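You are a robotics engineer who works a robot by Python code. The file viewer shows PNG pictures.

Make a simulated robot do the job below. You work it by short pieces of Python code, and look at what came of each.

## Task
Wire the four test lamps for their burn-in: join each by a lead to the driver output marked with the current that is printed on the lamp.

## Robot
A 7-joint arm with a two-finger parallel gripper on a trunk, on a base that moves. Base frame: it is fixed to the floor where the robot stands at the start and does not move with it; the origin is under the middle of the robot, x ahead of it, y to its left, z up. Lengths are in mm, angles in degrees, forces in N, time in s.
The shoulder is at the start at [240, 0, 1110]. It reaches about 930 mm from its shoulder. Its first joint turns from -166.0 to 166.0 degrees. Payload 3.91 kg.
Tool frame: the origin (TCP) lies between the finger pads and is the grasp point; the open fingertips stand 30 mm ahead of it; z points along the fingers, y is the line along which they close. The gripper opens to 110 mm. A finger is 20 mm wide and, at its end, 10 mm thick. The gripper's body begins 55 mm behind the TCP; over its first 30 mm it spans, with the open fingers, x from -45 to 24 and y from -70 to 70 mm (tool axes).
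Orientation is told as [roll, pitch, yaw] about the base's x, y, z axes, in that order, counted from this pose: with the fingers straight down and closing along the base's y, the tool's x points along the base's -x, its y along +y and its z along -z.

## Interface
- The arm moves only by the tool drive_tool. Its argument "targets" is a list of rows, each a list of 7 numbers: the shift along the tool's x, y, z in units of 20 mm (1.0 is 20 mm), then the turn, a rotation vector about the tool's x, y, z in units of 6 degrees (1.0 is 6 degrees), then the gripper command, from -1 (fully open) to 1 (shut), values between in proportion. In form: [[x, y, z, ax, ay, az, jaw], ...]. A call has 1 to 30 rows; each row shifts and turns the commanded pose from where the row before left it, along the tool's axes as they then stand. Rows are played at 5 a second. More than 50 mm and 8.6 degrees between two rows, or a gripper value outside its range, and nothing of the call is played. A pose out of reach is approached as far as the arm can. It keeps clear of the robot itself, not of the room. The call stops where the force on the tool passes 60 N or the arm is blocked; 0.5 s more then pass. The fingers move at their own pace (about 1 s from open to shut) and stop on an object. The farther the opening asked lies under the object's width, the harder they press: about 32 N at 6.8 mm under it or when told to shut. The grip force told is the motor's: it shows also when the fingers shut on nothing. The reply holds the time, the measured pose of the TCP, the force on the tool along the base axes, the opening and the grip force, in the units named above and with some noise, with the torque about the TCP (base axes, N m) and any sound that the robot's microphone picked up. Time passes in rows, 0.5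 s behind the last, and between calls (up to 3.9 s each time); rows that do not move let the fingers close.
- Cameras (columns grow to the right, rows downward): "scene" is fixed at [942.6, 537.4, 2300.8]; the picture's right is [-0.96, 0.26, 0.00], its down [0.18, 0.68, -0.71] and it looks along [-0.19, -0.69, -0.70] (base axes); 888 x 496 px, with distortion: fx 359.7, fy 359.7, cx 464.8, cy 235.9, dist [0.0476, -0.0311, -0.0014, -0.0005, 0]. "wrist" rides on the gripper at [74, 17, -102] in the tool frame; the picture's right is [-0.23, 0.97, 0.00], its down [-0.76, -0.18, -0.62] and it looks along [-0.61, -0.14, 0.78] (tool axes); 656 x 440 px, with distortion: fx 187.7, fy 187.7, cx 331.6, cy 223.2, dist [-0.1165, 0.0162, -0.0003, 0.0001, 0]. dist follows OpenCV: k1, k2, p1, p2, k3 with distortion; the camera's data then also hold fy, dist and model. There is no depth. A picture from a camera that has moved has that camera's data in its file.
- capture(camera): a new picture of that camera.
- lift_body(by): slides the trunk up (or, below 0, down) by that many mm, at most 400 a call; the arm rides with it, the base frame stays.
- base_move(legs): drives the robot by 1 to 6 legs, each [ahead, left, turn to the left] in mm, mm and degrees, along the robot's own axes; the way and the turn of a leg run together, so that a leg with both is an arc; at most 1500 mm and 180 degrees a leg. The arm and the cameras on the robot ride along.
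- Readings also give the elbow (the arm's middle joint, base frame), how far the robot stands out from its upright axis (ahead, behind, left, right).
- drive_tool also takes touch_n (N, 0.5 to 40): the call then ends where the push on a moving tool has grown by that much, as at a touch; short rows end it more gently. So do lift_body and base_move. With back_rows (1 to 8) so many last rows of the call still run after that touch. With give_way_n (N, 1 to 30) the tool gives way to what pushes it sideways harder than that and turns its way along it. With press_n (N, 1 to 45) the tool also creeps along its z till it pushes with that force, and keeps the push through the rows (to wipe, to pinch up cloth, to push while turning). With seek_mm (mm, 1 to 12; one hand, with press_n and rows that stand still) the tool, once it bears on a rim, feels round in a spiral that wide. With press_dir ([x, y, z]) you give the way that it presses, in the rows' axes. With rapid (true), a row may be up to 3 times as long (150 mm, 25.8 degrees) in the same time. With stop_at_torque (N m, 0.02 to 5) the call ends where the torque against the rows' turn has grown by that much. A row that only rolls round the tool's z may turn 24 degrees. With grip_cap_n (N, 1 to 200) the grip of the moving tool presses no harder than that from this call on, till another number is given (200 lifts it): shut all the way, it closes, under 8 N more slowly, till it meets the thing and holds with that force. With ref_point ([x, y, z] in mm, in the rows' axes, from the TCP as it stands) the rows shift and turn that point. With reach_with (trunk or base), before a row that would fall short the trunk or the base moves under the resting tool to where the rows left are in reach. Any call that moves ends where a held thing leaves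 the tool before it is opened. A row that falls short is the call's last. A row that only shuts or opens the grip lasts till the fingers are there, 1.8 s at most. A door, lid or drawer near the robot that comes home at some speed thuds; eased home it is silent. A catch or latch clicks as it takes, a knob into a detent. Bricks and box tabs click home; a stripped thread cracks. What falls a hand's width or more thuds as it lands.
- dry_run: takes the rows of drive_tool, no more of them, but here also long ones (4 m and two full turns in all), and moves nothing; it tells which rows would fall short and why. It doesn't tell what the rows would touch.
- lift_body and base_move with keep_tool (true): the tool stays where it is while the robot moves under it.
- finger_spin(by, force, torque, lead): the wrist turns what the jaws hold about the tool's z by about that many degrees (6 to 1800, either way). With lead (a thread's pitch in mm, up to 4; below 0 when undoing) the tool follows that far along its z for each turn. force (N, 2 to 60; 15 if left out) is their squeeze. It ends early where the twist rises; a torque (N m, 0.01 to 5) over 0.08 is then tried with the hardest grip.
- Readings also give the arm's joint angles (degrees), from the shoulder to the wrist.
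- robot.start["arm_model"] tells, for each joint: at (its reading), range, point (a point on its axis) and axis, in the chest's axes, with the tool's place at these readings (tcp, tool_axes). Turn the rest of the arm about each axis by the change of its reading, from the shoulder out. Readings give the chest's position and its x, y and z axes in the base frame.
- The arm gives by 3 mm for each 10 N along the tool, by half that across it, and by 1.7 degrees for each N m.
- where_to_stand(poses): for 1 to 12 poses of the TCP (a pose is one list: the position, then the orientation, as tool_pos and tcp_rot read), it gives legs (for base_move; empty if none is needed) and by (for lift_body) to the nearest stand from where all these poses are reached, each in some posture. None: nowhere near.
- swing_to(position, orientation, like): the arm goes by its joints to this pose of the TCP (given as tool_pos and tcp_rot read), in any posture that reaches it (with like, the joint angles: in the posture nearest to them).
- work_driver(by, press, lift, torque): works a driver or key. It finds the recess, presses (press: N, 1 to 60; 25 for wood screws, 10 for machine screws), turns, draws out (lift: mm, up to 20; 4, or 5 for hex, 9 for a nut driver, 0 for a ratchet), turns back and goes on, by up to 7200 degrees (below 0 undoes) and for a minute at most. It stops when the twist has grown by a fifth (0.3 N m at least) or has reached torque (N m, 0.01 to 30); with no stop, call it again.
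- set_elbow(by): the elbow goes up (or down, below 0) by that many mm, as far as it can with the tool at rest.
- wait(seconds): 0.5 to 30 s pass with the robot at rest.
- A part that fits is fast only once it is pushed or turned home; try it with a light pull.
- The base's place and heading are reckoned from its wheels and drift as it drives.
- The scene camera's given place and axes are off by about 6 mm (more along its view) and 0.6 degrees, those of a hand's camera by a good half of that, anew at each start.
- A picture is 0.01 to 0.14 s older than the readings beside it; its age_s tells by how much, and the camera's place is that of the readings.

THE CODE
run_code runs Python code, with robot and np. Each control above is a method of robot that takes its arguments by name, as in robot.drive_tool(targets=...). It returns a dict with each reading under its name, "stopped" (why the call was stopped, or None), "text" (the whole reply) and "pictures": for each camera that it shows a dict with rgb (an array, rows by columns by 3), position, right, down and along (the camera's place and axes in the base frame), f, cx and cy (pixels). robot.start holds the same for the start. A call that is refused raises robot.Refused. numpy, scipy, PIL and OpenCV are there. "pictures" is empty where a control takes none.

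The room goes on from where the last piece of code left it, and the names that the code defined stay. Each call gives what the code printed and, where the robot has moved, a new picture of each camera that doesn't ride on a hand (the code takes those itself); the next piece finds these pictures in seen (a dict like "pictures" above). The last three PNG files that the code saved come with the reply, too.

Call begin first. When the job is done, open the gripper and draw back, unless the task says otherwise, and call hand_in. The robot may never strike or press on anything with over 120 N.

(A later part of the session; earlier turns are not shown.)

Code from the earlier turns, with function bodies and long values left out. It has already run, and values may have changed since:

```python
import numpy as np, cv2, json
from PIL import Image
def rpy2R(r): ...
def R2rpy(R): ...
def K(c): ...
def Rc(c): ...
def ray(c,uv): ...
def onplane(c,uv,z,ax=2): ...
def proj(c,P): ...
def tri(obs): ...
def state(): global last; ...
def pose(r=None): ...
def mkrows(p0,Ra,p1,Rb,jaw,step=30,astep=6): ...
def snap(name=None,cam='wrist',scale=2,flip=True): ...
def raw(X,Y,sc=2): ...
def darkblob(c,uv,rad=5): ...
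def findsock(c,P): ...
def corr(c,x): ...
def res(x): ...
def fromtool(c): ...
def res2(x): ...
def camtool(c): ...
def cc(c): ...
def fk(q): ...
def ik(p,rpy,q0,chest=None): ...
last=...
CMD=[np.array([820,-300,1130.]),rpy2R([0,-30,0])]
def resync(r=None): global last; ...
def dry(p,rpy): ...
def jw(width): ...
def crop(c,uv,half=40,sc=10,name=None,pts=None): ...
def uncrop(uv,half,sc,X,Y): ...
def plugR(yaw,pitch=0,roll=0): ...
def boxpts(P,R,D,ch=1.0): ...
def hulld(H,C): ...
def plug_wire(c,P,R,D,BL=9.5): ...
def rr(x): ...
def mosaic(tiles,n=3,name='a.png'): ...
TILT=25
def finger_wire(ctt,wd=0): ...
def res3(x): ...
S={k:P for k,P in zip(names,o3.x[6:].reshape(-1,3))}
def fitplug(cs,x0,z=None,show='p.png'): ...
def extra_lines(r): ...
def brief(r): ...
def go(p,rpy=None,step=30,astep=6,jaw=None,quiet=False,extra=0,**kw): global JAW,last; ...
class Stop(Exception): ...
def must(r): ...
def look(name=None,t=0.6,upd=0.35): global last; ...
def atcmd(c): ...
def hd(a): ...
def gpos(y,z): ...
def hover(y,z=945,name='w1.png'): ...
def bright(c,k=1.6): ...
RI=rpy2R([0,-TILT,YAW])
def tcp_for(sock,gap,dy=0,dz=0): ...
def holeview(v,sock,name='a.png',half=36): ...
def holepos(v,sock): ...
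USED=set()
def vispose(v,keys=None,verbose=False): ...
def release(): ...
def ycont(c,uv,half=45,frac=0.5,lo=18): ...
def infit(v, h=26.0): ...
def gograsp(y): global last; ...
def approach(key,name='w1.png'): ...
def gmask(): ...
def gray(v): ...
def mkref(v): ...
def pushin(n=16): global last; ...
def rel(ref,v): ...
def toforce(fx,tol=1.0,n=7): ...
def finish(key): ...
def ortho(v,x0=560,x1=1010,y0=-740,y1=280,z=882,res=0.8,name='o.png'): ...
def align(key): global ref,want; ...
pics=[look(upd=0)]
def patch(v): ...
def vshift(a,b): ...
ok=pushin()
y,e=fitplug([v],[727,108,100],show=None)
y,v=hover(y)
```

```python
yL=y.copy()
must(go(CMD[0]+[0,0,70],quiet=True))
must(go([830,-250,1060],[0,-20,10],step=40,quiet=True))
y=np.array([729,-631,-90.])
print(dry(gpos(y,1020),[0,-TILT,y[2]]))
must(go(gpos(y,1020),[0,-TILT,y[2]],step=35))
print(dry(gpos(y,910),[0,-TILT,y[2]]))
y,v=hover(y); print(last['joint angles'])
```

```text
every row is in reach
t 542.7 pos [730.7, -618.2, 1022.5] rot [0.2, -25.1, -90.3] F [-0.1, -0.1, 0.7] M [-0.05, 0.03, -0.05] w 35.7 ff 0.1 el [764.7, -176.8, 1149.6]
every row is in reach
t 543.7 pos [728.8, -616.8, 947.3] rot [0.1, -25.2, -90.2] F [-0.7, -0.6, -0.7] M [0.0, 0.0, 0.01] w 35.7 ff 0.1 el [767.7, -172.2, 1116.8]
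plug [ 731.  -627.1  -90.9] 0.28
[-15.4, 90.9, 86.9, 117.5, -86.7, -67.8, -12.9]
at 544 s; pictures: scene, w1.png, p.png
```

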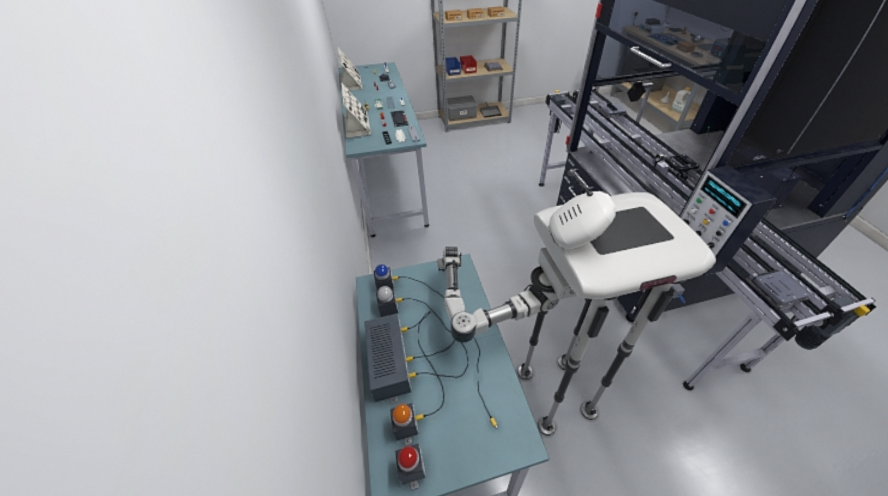

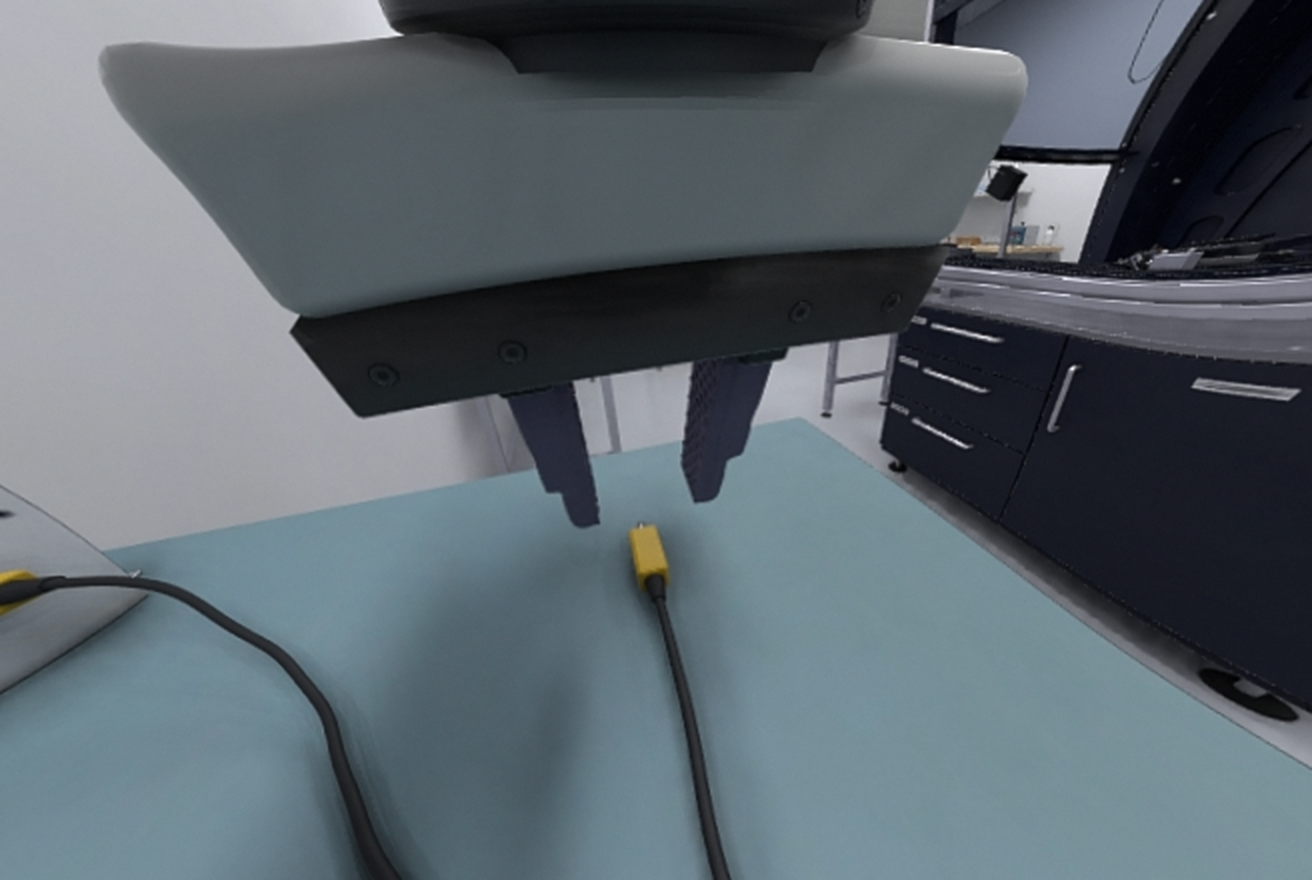

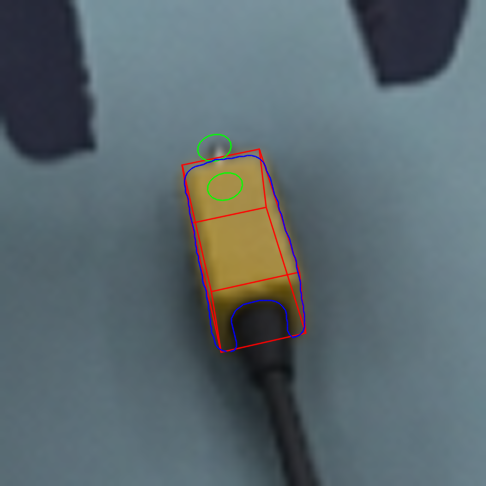

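```python
look(); look()
G=gograsp(y)
Image.open('a.png').save('g.png')
must(go([770,-540,1000],[0,-TILT,-65],step=20,astep=5,quiet=True))
must(go([820,-400,1010],[0,-TILT,-30],step=20,astep=5,quiet=True))
must(go([875,-275,995],[0,-TILT,0],step=20,astep=5))
va=approach('d700')
```

```text
plug [ 730.8 -627.8  -90.8] 0.38
t 550.4 pos [732.0, -615.4, 911.8] rot [-0.3, -25.0, -90.5] F [0.2, 0.7, 0.2] M [0.02, 0.01, -0.01] w 35.7 ff 0.1 el [766.9, -166.8, 1095.9] stopped in row 8: the force on the tool changed by as much as was asked; the commanded pose now lies on the row's line, as far along as the tool got
table touch z 911.6
in hand [14.16, -1.39, -0.66]
in hand [13.67, 0.84, -0.52]
t 555.3 pos [730.2, -613.8, 911.9] rot [-0.1, -25.1, -90.9] F [-0.22, -0.38, 0.16] M [-0.01, 0.0, 0.0] w 11.6 ff 31.9 el [769.2, -168.1, 1098.3]
t 557.1 pos [730.1, -613.5, 952.2] rot [-0.1, -25.1, -90.9] F [-0.21, 0.07, -0.09] M [0.0, -0.05, 0.03] w 11.6 ff 32.0 el [767.1, -167.4, 1115.4]
t 563.1 pos [875.0, -276.7, 994.2] rot [0.0, -25.0, 0.1] F [-0.1, 0.1, -0.2] M [-0.01, -0.02, 0.02] w 11.6 ff 32.0 el [628.8, 48.4, 1162.7]
t 566.1 pos [950.6, -266.0, 943.2] rot [-0.1, -25.1, 0.6] F [0.18, 0.46, -0.04] M [0.01, 0.01, 0.01] w 11.6 ff 31.8 el [659.6, 29.0, 1137.1]
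hole (array([ 999.8, -270.7,  926.1]), array([336.3, 224.9])) [ 999.8 -270.3  925. ]
at 566 s; pictures: scene, g.png, w1.png, a.png
```

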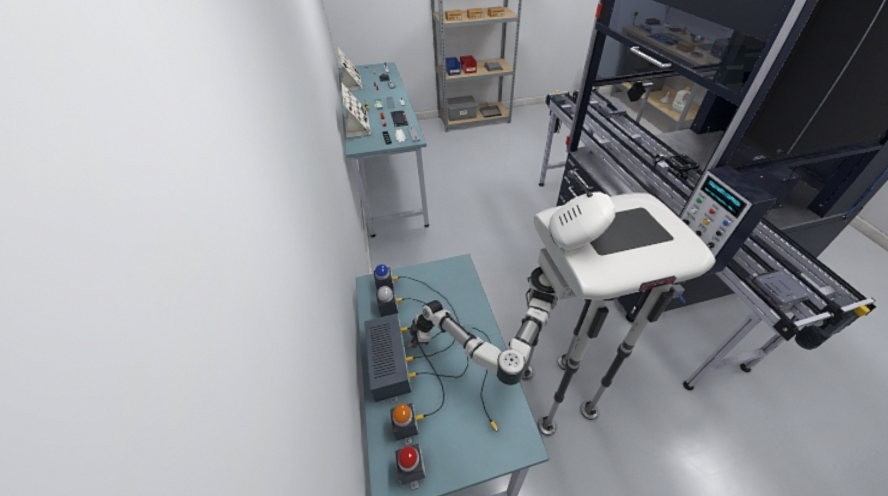

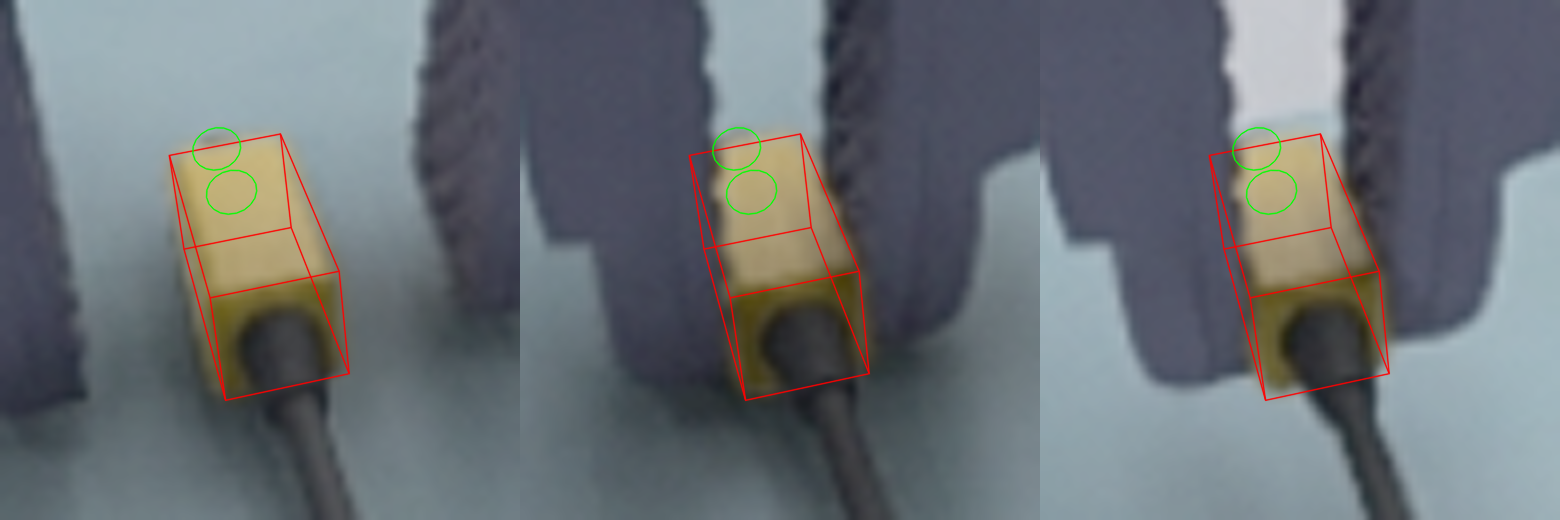

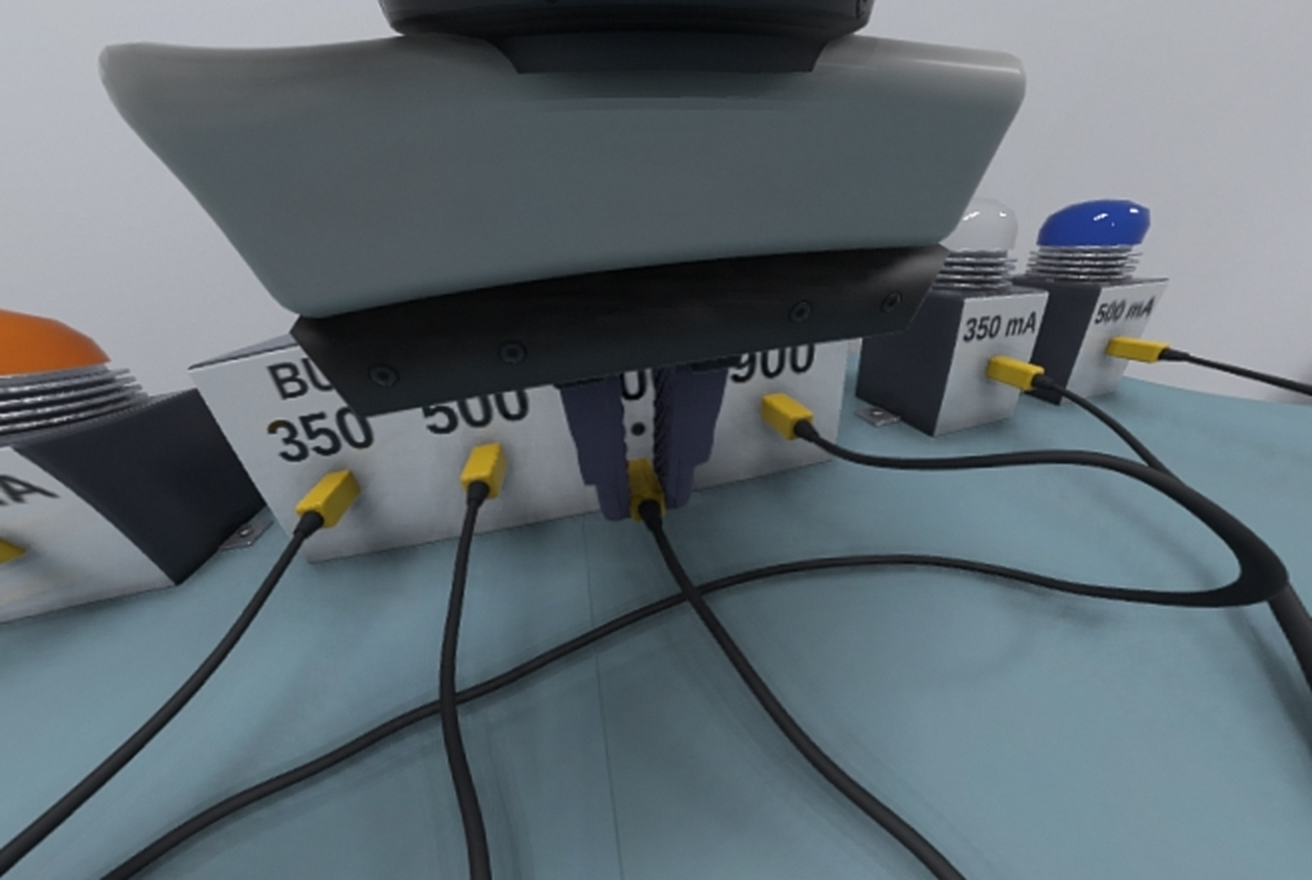

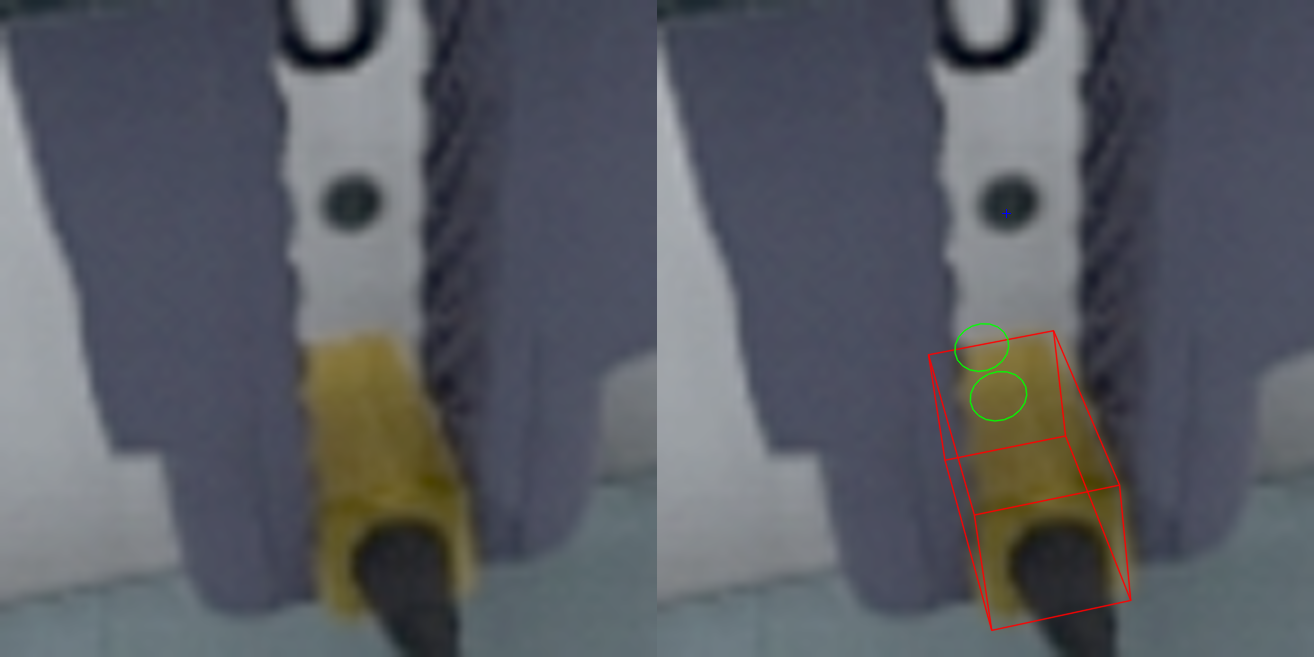

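```python
DZ=-0.55
d=align('d700'); ok=pushin(); print(ok)
if ok: v=finish('d700')
```

```text
t 570.0 pos [965.1, -265.3, 942.6] rot [-0.1, -25.1, 0.6] F [-1.3, 0.5, -0.7] M [0.01, 0.01, 0.02] w 11.6 ff 32.0 el [665.3, 24.1, 1133.0] stopped in row 17: the force on the tool changed by as much as was asked; the commanded pose now lies on the row's line, as far along as the tool got
face - expected 1.8
want [-6.8  7.6] features 44
at [-2.88, -6.26, 7.19] err [-0.51, 0.45]
0 F [-0.1  0.1 -0.1] d [-2.91, -6.26, 7.11]
1 F [-0.3  0.  -0.1] d [-0.76, -6.84, 8.02]
2 F [-1.4  1.  -0.4] d [0.75, -6.76, 7.61]
3 F [-2.5  1.3  0.2] d [1.47, -6.79, 7.61]
4 F [-3.3  2.  -0.2] d [2.23, -6.82, 7.62]
5 F [-5.2  0.7  0. ] d [2.75, -6.8, 7.61]
6 F [-7.3  1.1  0. ] d [4.03, -6.79, 7.61]
7 F [-10.1   1.4  -0.3] d [4.88, -6.79, 7.57]
8 F [-8.8  0.2 -0.7] d [6.84, -6.79, 7.58]
9 F [-9.1 -0.6  0.3] d [7.74, -6.77, 7.57]
10 F [-9.8 -0.3  0.2] d [9.16, -6.76, 7.53]
11 F [-13.5   0.3  -0.1] d [9.14, -6.77, 7.5]
!! off target [-6.1 -0.6  0.7]
12 F [-16.6   2.   -0.4] d [9.15, -6.77, 7.49]
!! off target [-7.5 -0.9  0.8]
13 F [-22.8   2.   -0.5] d [9.19, -6.79, 7.46]
snap False
True
F [-0.8 -2.2 -0. ] d [9.17, -6.73, 7.59]
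F [ 2.2 -1.2 -0.2] d [9.11, -6.72, 7.62]
F [-0.3 -0.8 -2.1] d [9.15, -6.72, 7.59]
at 603 s; pictures: scene, a.png, w1.png
```

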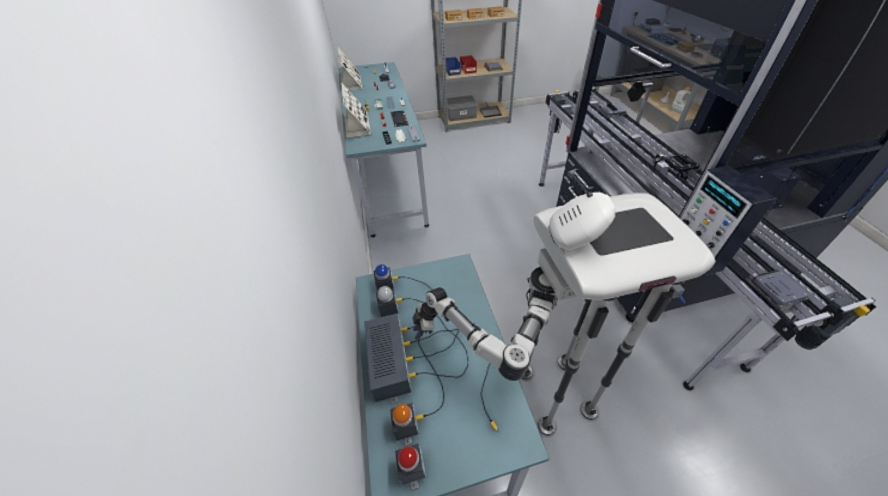

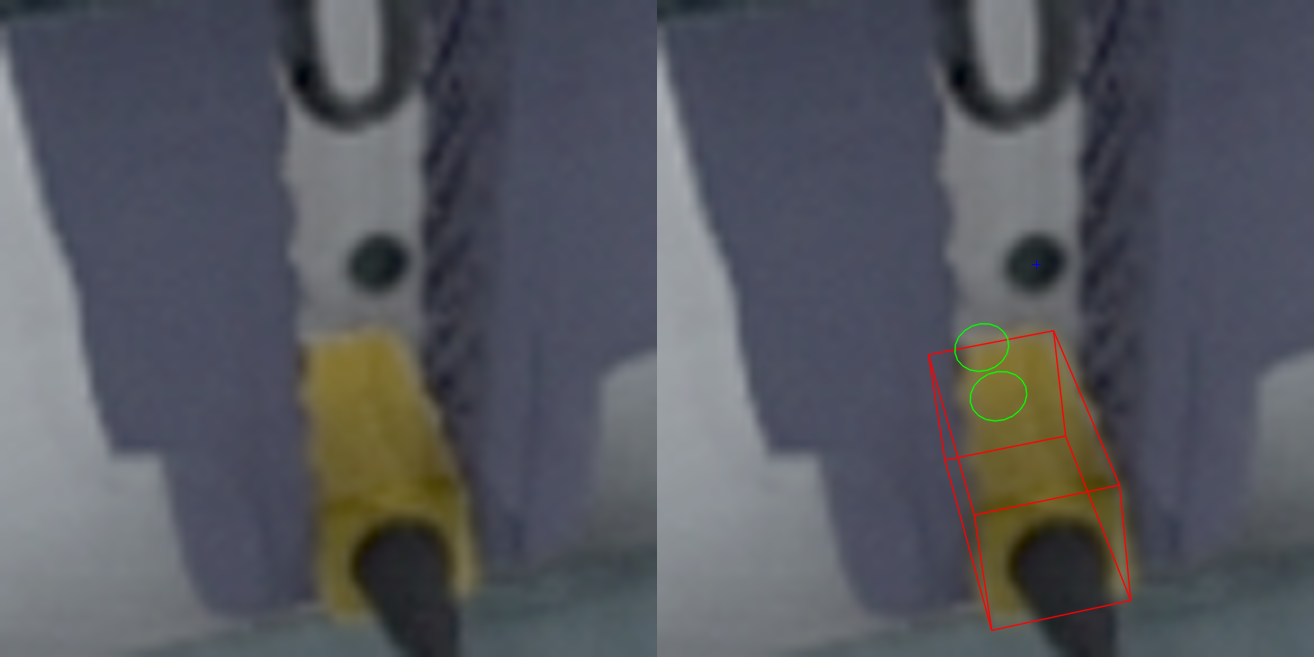

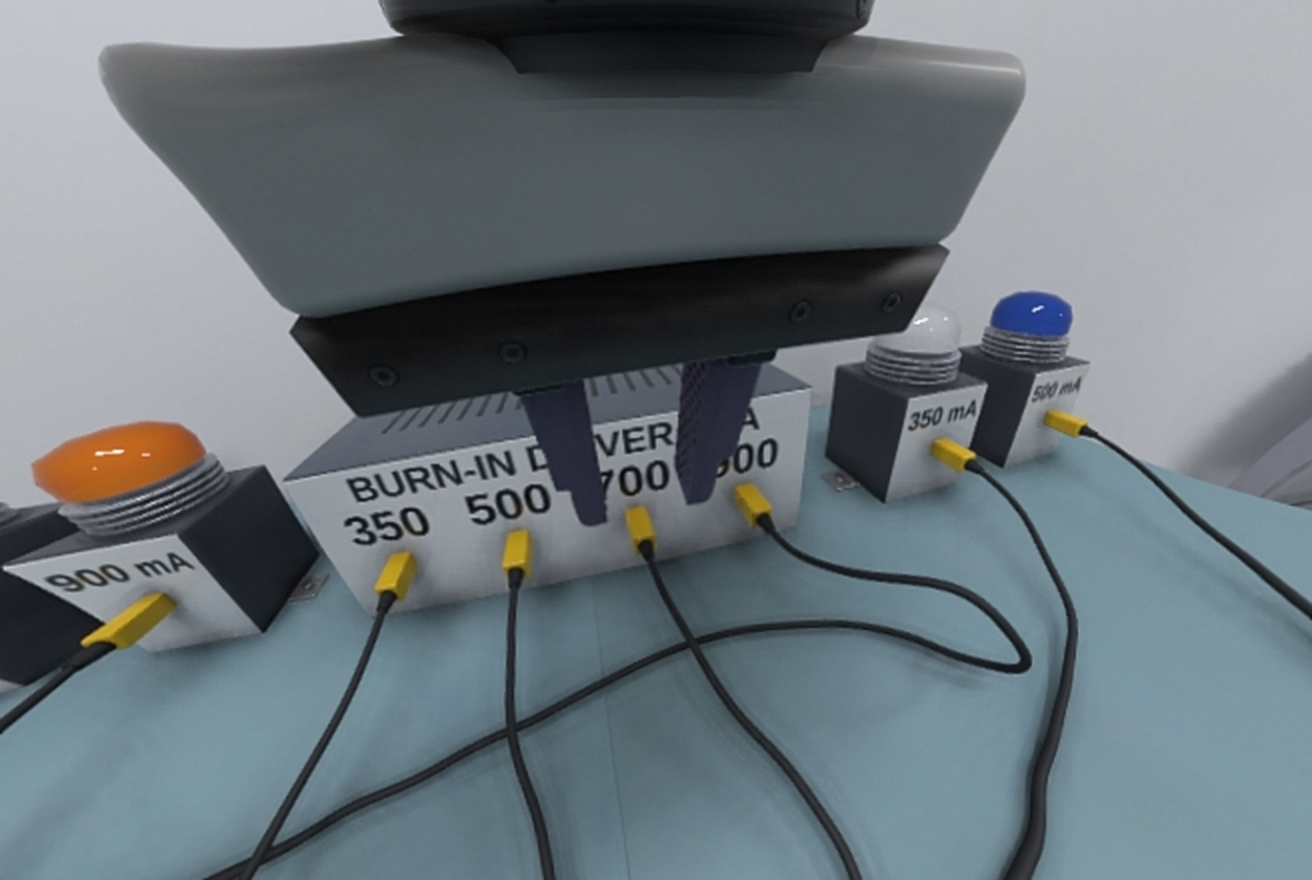

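```python
_look=look
HEARD=[]
def look(name=None,t=0.6,upd=0.35):
    c=_look(name,t,upd)
    if extra_lines(last): print('   (in pause)',extra_lines(last)); HEARD.append(extra_lines(last))
    return c
must(go([840,-150,1060],[0,-15,20],step=40,quiet=True,jaw=-1))
must(go([770,70,1030],[0,-5,90],step=40,quiet=True))
v=look(); y,e=fitplug([v],[730,115,105],show=None); print(y,e)
must(go(gpos(y,1000),[0,-TILT,y[2]],jaw=jw(36),quiet=True))
y,v=hover(y); print(last['joint angles'])
```

```text
[729.8 116.8 106.7] 0.2234753841554067
t 610.4 pos [734.4, 102.5, 946.1] rot [0.1, -24.7, 106.3] F [-0.2, 1.0, 0.1] M [0.02, -0.07, 0.03] w 36.4 ff 0.0 el [418.9, 118.4, 1180.5]
plug [729.8 113.4 106.3] 0.22
[-95.3, 102.1, 93.1, 118.1, -80.0, -97.2, -128.4]
at 611 s; pictures: scene, w1.png, p.png
```

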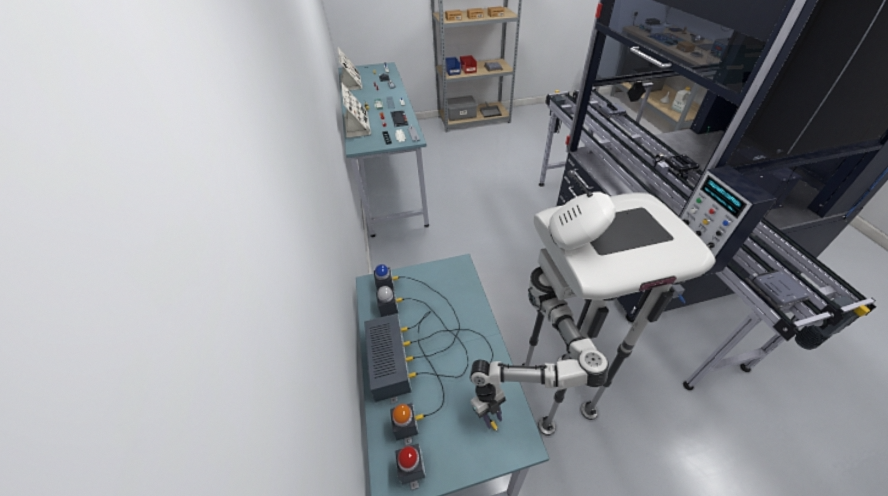

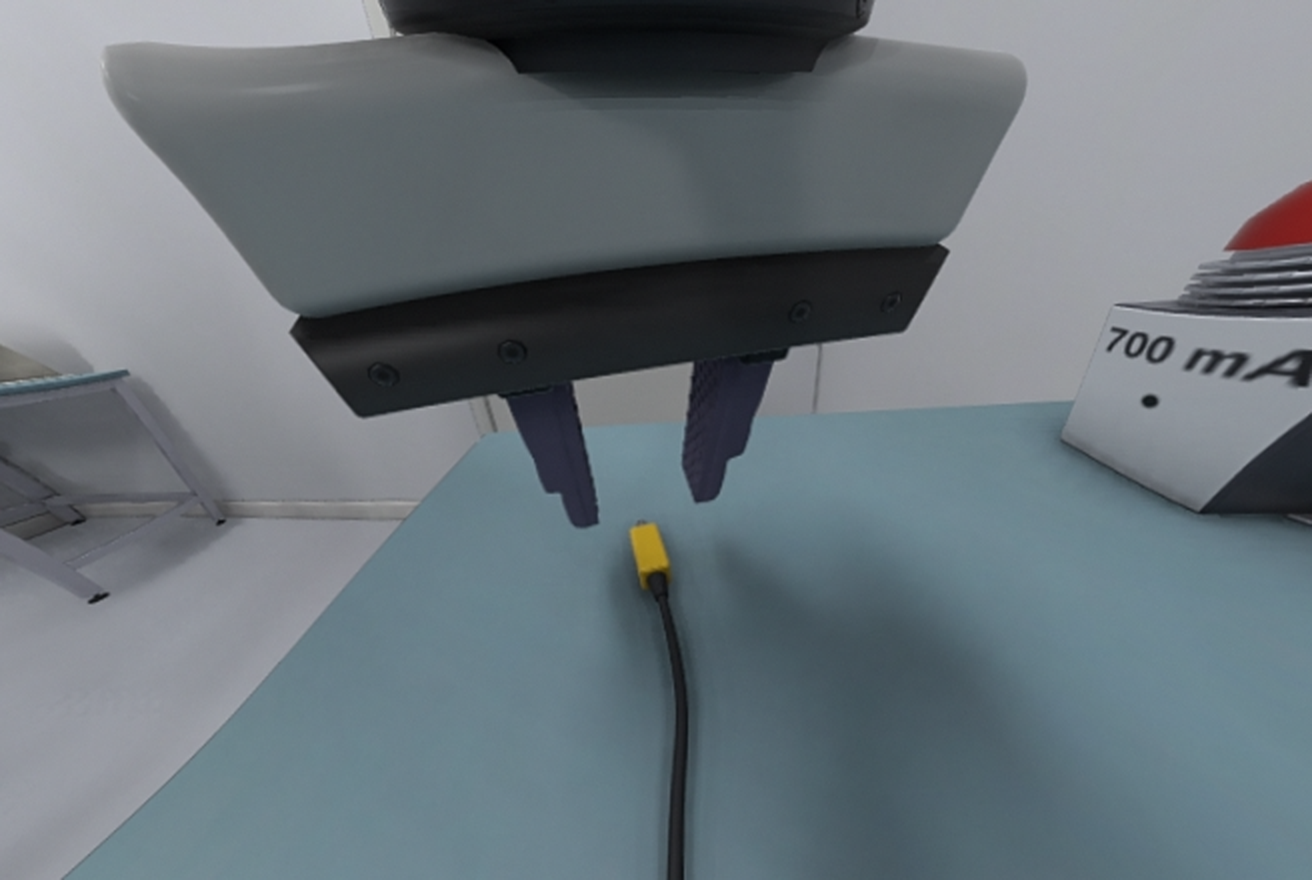

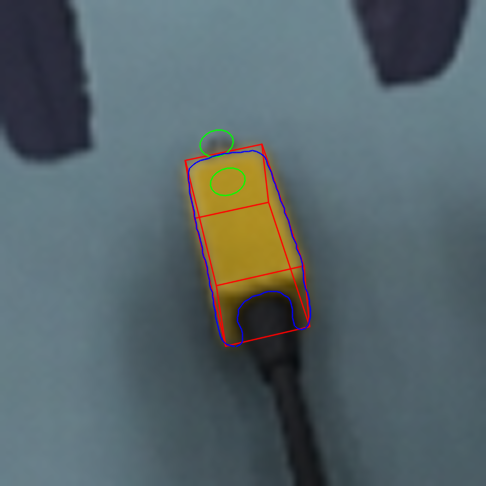

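```python
look(); look()
G=gograsp(y)
Image.open('a.png').save('g.png')
must(go([780,120,975],[0,-TILT,70],step=20,astep=5,quiet=True))
must(go([840,140,975],[0,-TILT,30],step=20,astep=5))
S['red'][0]=998; S['red'][2]=925.3
va=approach('red')
```

```text
plug [730.2 114.  106.1] 0.37
t 616.6 pos [734.4, 102.5, 911.0] rot [-0.2, -25.2, 106.5] F [-0.4, 0.2, -0.9] M [0.01, 0.04, 0.0] w 36.4 ff 0.1 el [417.5, 122.7, 1157.0] stopped in row 7: the force on the tool changed by as much as was asked; the commanded pose now lies on the row's line, as far along as the tool got
table touch z 911.4
in hand [11.37, 0.23, -0.4]
in hand [14.8, 0.97, -0.55]
t 622.0 pos [735.9, 97.8, 912.1] rot [-0.2, -25.2, 106.5] F [0.03, 0.2, -0.07] M [0.0, -0.02, 0.05] w 11.7 ff 32.1 el [420.6, 126.4, 1157.1]
t 623.8 pos [735.1, 98.8, 952.1] rot [-0.2, -25.2, 106.5] F [-0.17, 0.11, -0.03] M [-0.03, 0.02, 0.02] w 11.7 ff 31.7 el [414.9, 121.8, 1171.8]
t 628.1 pos [841.0, 141.1, 973.4] rot [0.1, -24.7, 30.0] F [-0.4, 0.1, -1.3] M [-0.02, 0.0, -0.02] w 11.7 ff 32.6 el [407.6, 123.9, 1153.5]
t 631.7 pos [948.8, 166.0, 942.4] rot [0.1, -24.9, 0.3] F [-0.11, 0.02, -0.13] M [0.04, 0.0, 0.01] w 11.7 ff 32.5 el [505.4, 115.4, 1109.6]
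hole (array([998. , 165.1, 926.4]), array([340.1, 224.4])) [998.  161.6 925.3]
at 632 s; pictures: scene, g.png, w1.png, a.png
```

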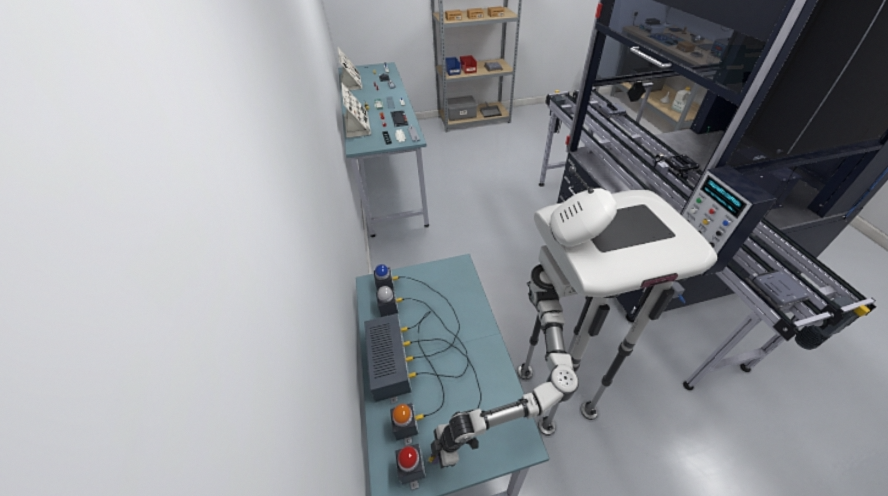

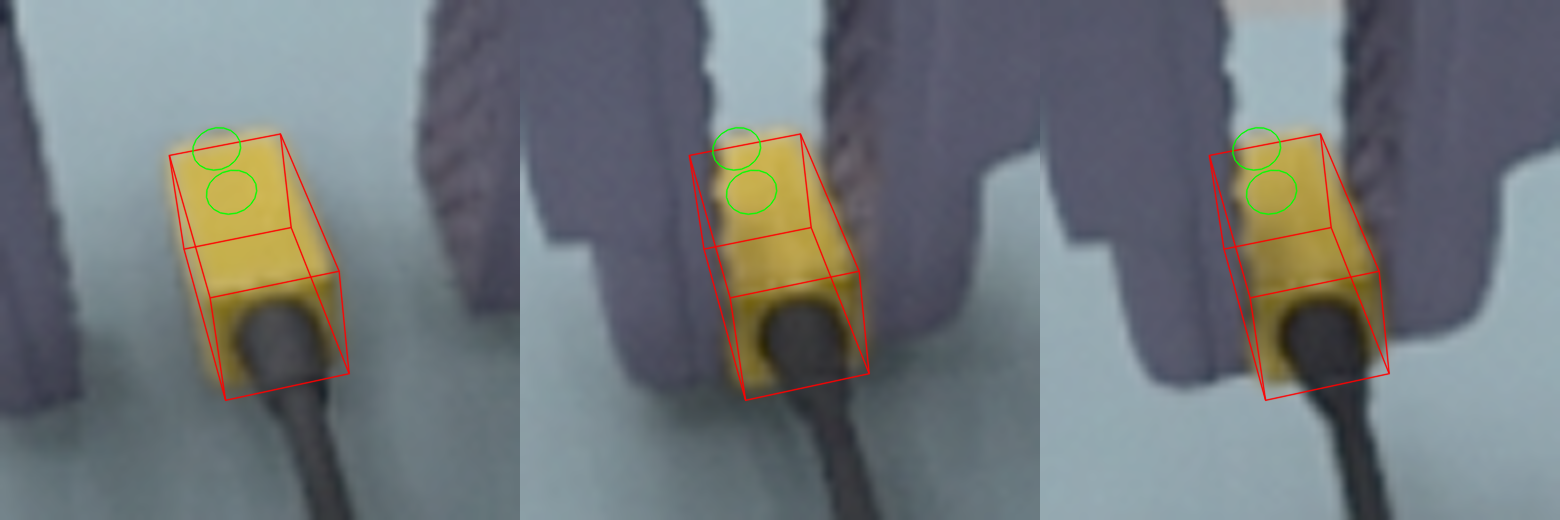

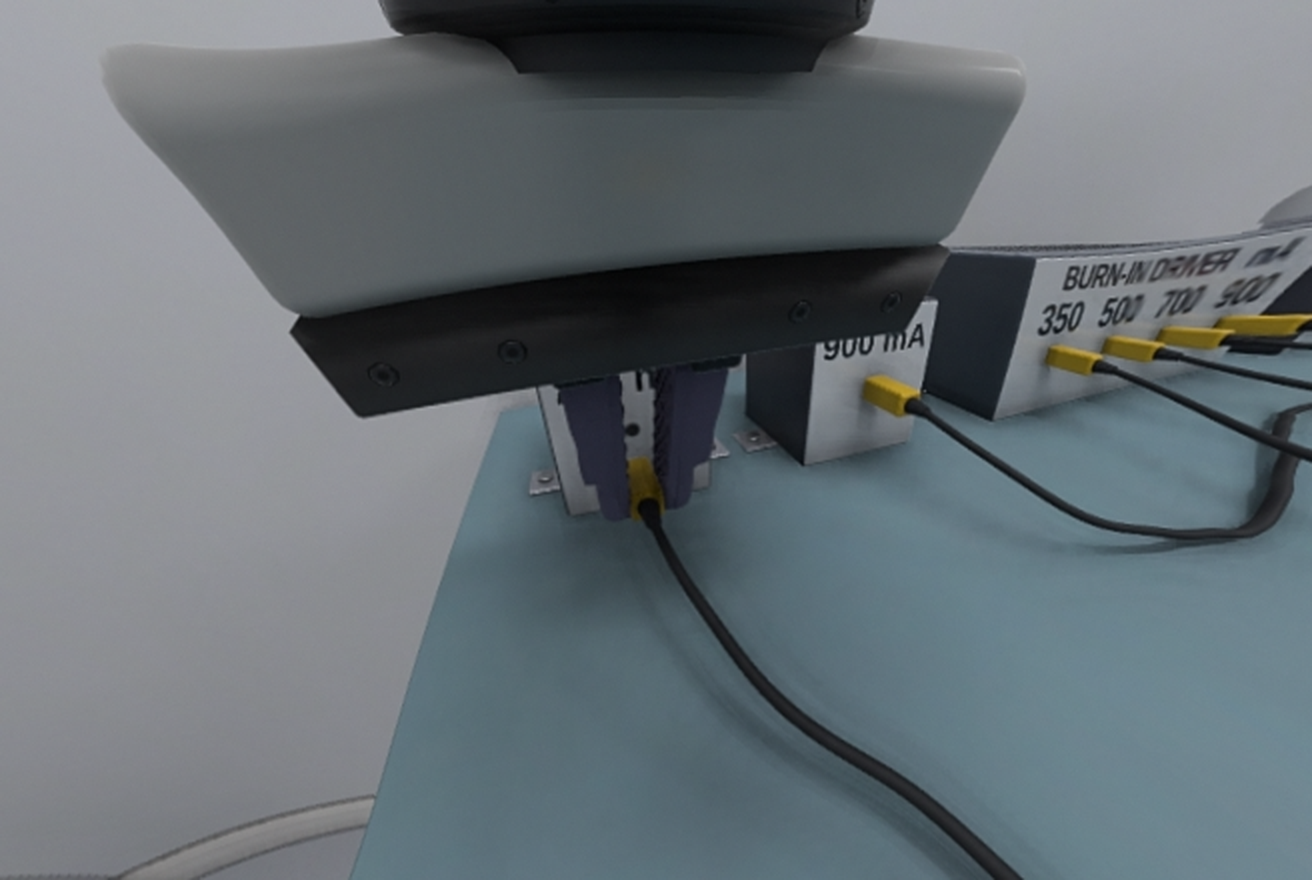

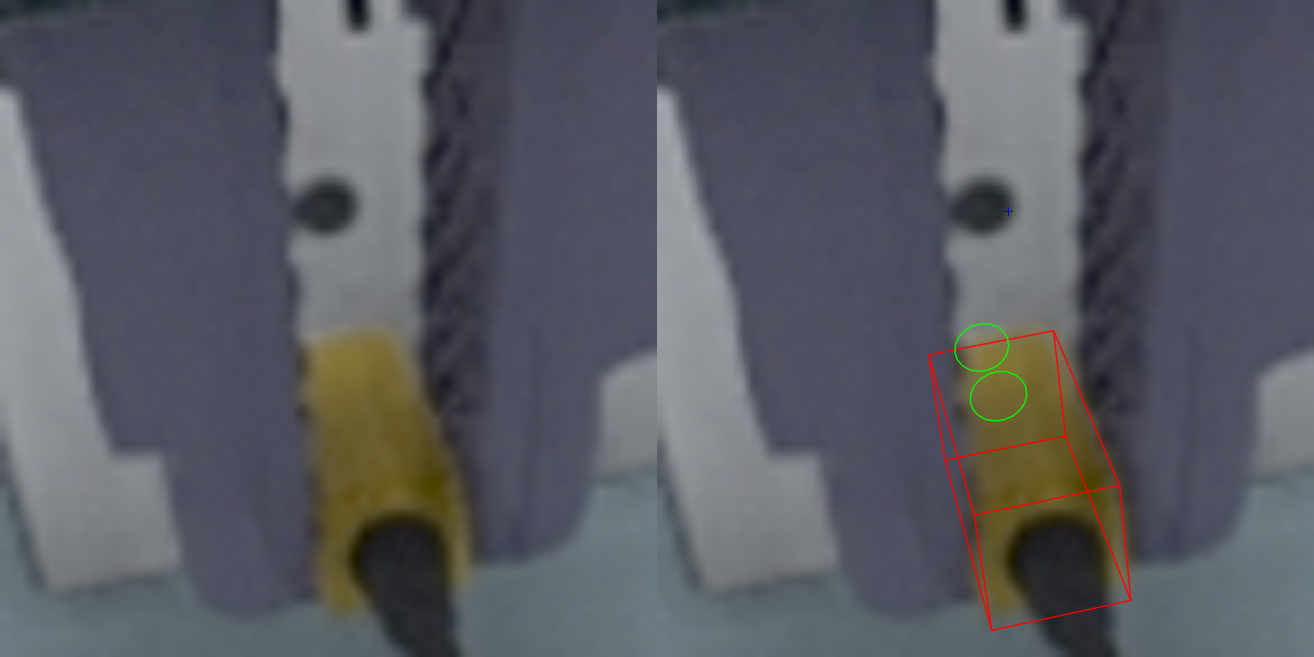

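```python
S['red'][1]=164.6
must(go(tcp_for(S['red'],10,6,-8),RI,step=5,quiet=True))
DZ=-0.9
d=align('red'); ok=pushin(); print(ok)
```

```text
t 635.4 pos [962.0, 168.9, 944.0] rot [0.1, -24.8, 0.3] F [0.6, 0.9, 1.1] M [-0.02, 0.01, 0.03] w 11.7 ff 31.8 el [517.0, 112.9, 1108.1] stopped in row 13: the force on the tool changed by as much as was asked; the commanded pose now lies on the row's line, as far along as the tool got
face - expected -0.1
want [-5.9  7.1] features 26
at [-2.6, -5.43, 6.7] err [-0.46, 0.43]
0 F [ 0.4 -0.1  0.2] d [-2.62, -5.43, 6.61]
1 F [-0.3 -0.1  0.3] d [-0.75, -5.1, 5.91]
2 F [-0.9 -0.8  0.4] d [0.08, -5.54, 7.14]
3 F [-1.8 -0.6  1.4] d [1.17, -5.6, 7.22]
4 F [-5.3 -1.4  1.7] d [2.48, -5.49, 7.15]
5 F [-6.7 -1.2  0.3] d [3.6, -5.61, 7.17]
6 F [-7.8 -1.   0.2] d [3.56, -5.34, 7.48]
7 F [-9.8 -1.1  0.6] d [4.18, -5.17, 7.59]
8 F [-9.5 -1.   0.2] d [6.79, -5.22, 7.59]
t 650.3 pos [969.9, 162.7, 951.8] rot [0.0, -24.2, 0.3] F [-9.2, -1.6, 1.1] M [-0.03, 0.22, -0.04] w 11.7 ff 32.2 el [530.6, 110.1, 1111.6] heard: snap
9 F [-9.5 -1.1  0.8] d [7.88, -5.1, 7.61]
10 F [-10.   -1.1   0.6] d [8.39, -4.92, 7.56]
!! off target [-6.   0.9  0.5]
11 F [-16.6  -3.3   0.6] d [8.3, -4.81, 7.63]
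!! off target [-7.4  1.2  0.4]
12 F [-18.6  -3.2   0.5] d [8.44, -4.91, 7.57]
snap True
True
at 655 s; pictures: scene, a.png
```

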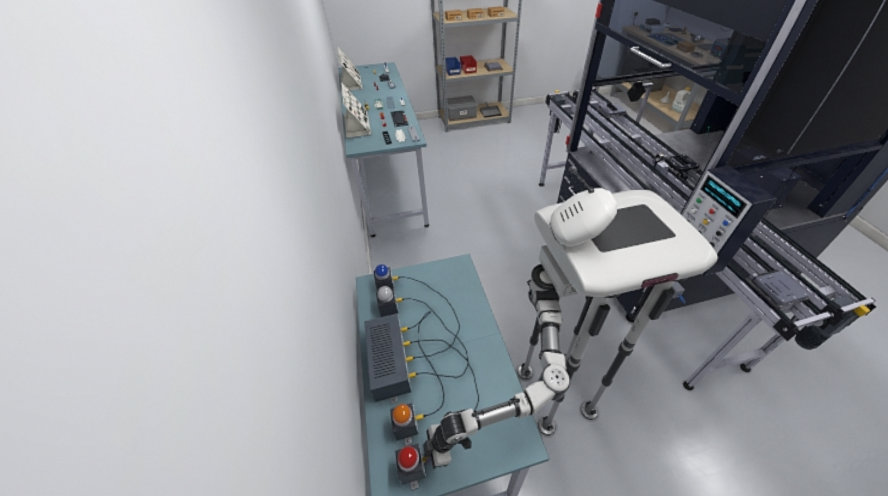

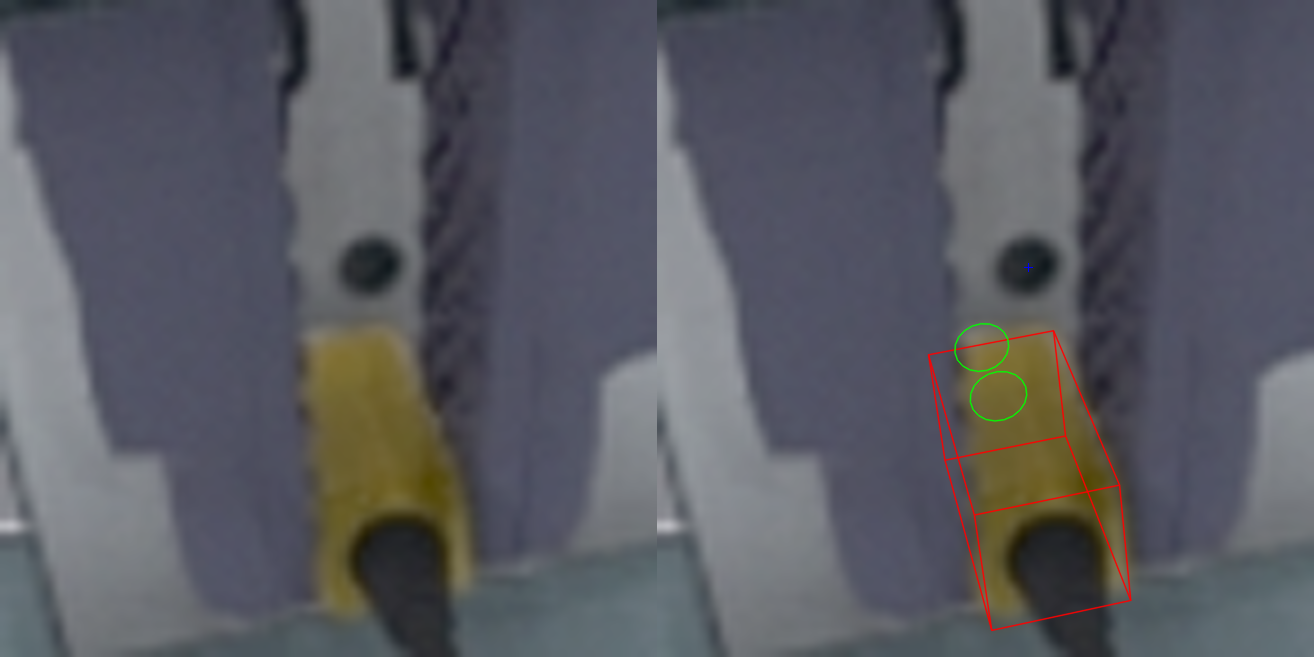

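```python
bluepics=pics
pics=[look(upd=0)]
toforce(0); pics.append(look(upd=0))
toforce(2.8,0.7); pics.append(look(upd=0))
toforce(0); pics.append(look(upd=0))
sh=[round(vshift(patch(bluepics[2]),patch(p)),2) for p in pics]
print([(float(np.round(p['F'][0],1)),float(x)) for p,x in zip(pics,sh)])
mosaic([crop(bright(p),raw(642,440),30,6) for p in pics+[bluepics[2]]],5)
if max(np.abs(sh))<0.6:
    release(); USED.add('red'); v=look('w1.png')
```

```text
F [-0.6  0.8 -0.4] d [8.94, -5.42, 7.37]
F [ 3.3  2.4 -0.1] d [8.81, -5.38, 7.43]
F [-0.4  0.5 -1.7] d [8.82, -5.34, 7.4]
[(-19.3, -0.8), (-0.6, -0.54), (3.3, -0.38), (-0.6, -0.64)]
at 667 s; pictures: scene, a.png
```

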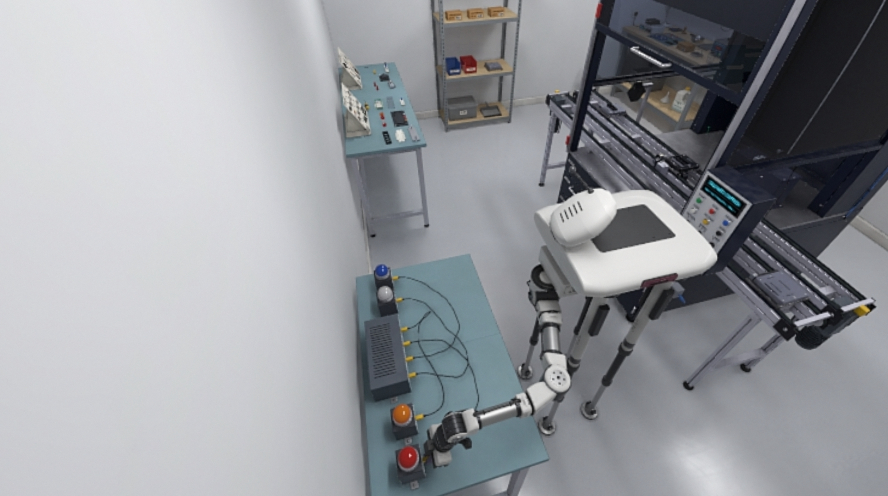

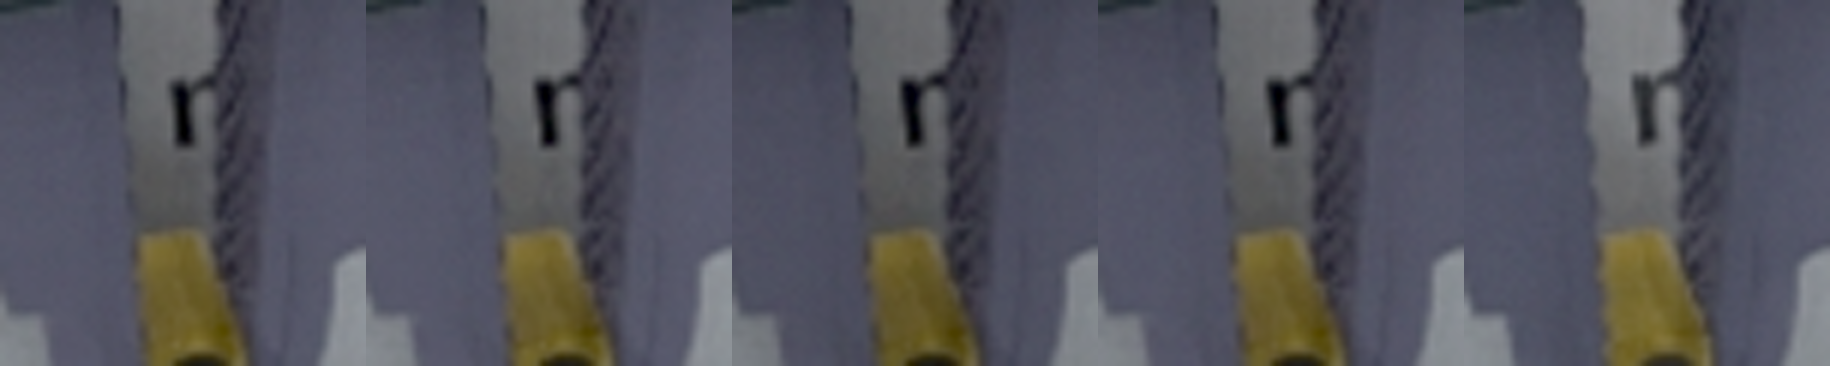

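```python
release(); USED.add('red')
must(go([900,60,1060],[0,-15,0],step=30,jaw=-1,quiet=True))
must(go([895,-120,1040],[0,0,-90],step=30))
k1=look('w1.png')
must(go([895,-330,1040],[0,0,-90],step=30))
k2=look('w2.png')
must(go([895,-560,1040],[0,0,-90],step=30))
k3=look('w3.png')
```

```text
t 675.8 pos [896.4, -119.6, 1040.2] rot [-0.1, -0.1, -90.1] F [-0.1, -0.6, -0.1] M [0.0, 0.04, -0.02] w 109.7 ff 0.1 el [600.8, 69.9, 1178.4]
t 678.4 pos [894.8, -332.0, 1039.2] rot [-0.2, 0.1, -90.0] F [0.6, -0.1, -0.3] M [-0.01, 0.01, -0.03] w 109.7 ff 0.0 el [699.7, -29.9, 1195.2]
t 681.1 pos [895.1, -558.7, 1038.3] rot [-0.2, 0.1, -90.0] F [0.6, 1.0, 0.2] M [-0.01, -0.01, -0.01] w 109.7 ff 0.0 el [762.5, -223.2, 1200.2]
at 682 s; pictures: scene, w1.png, w2.png, w3.png
```

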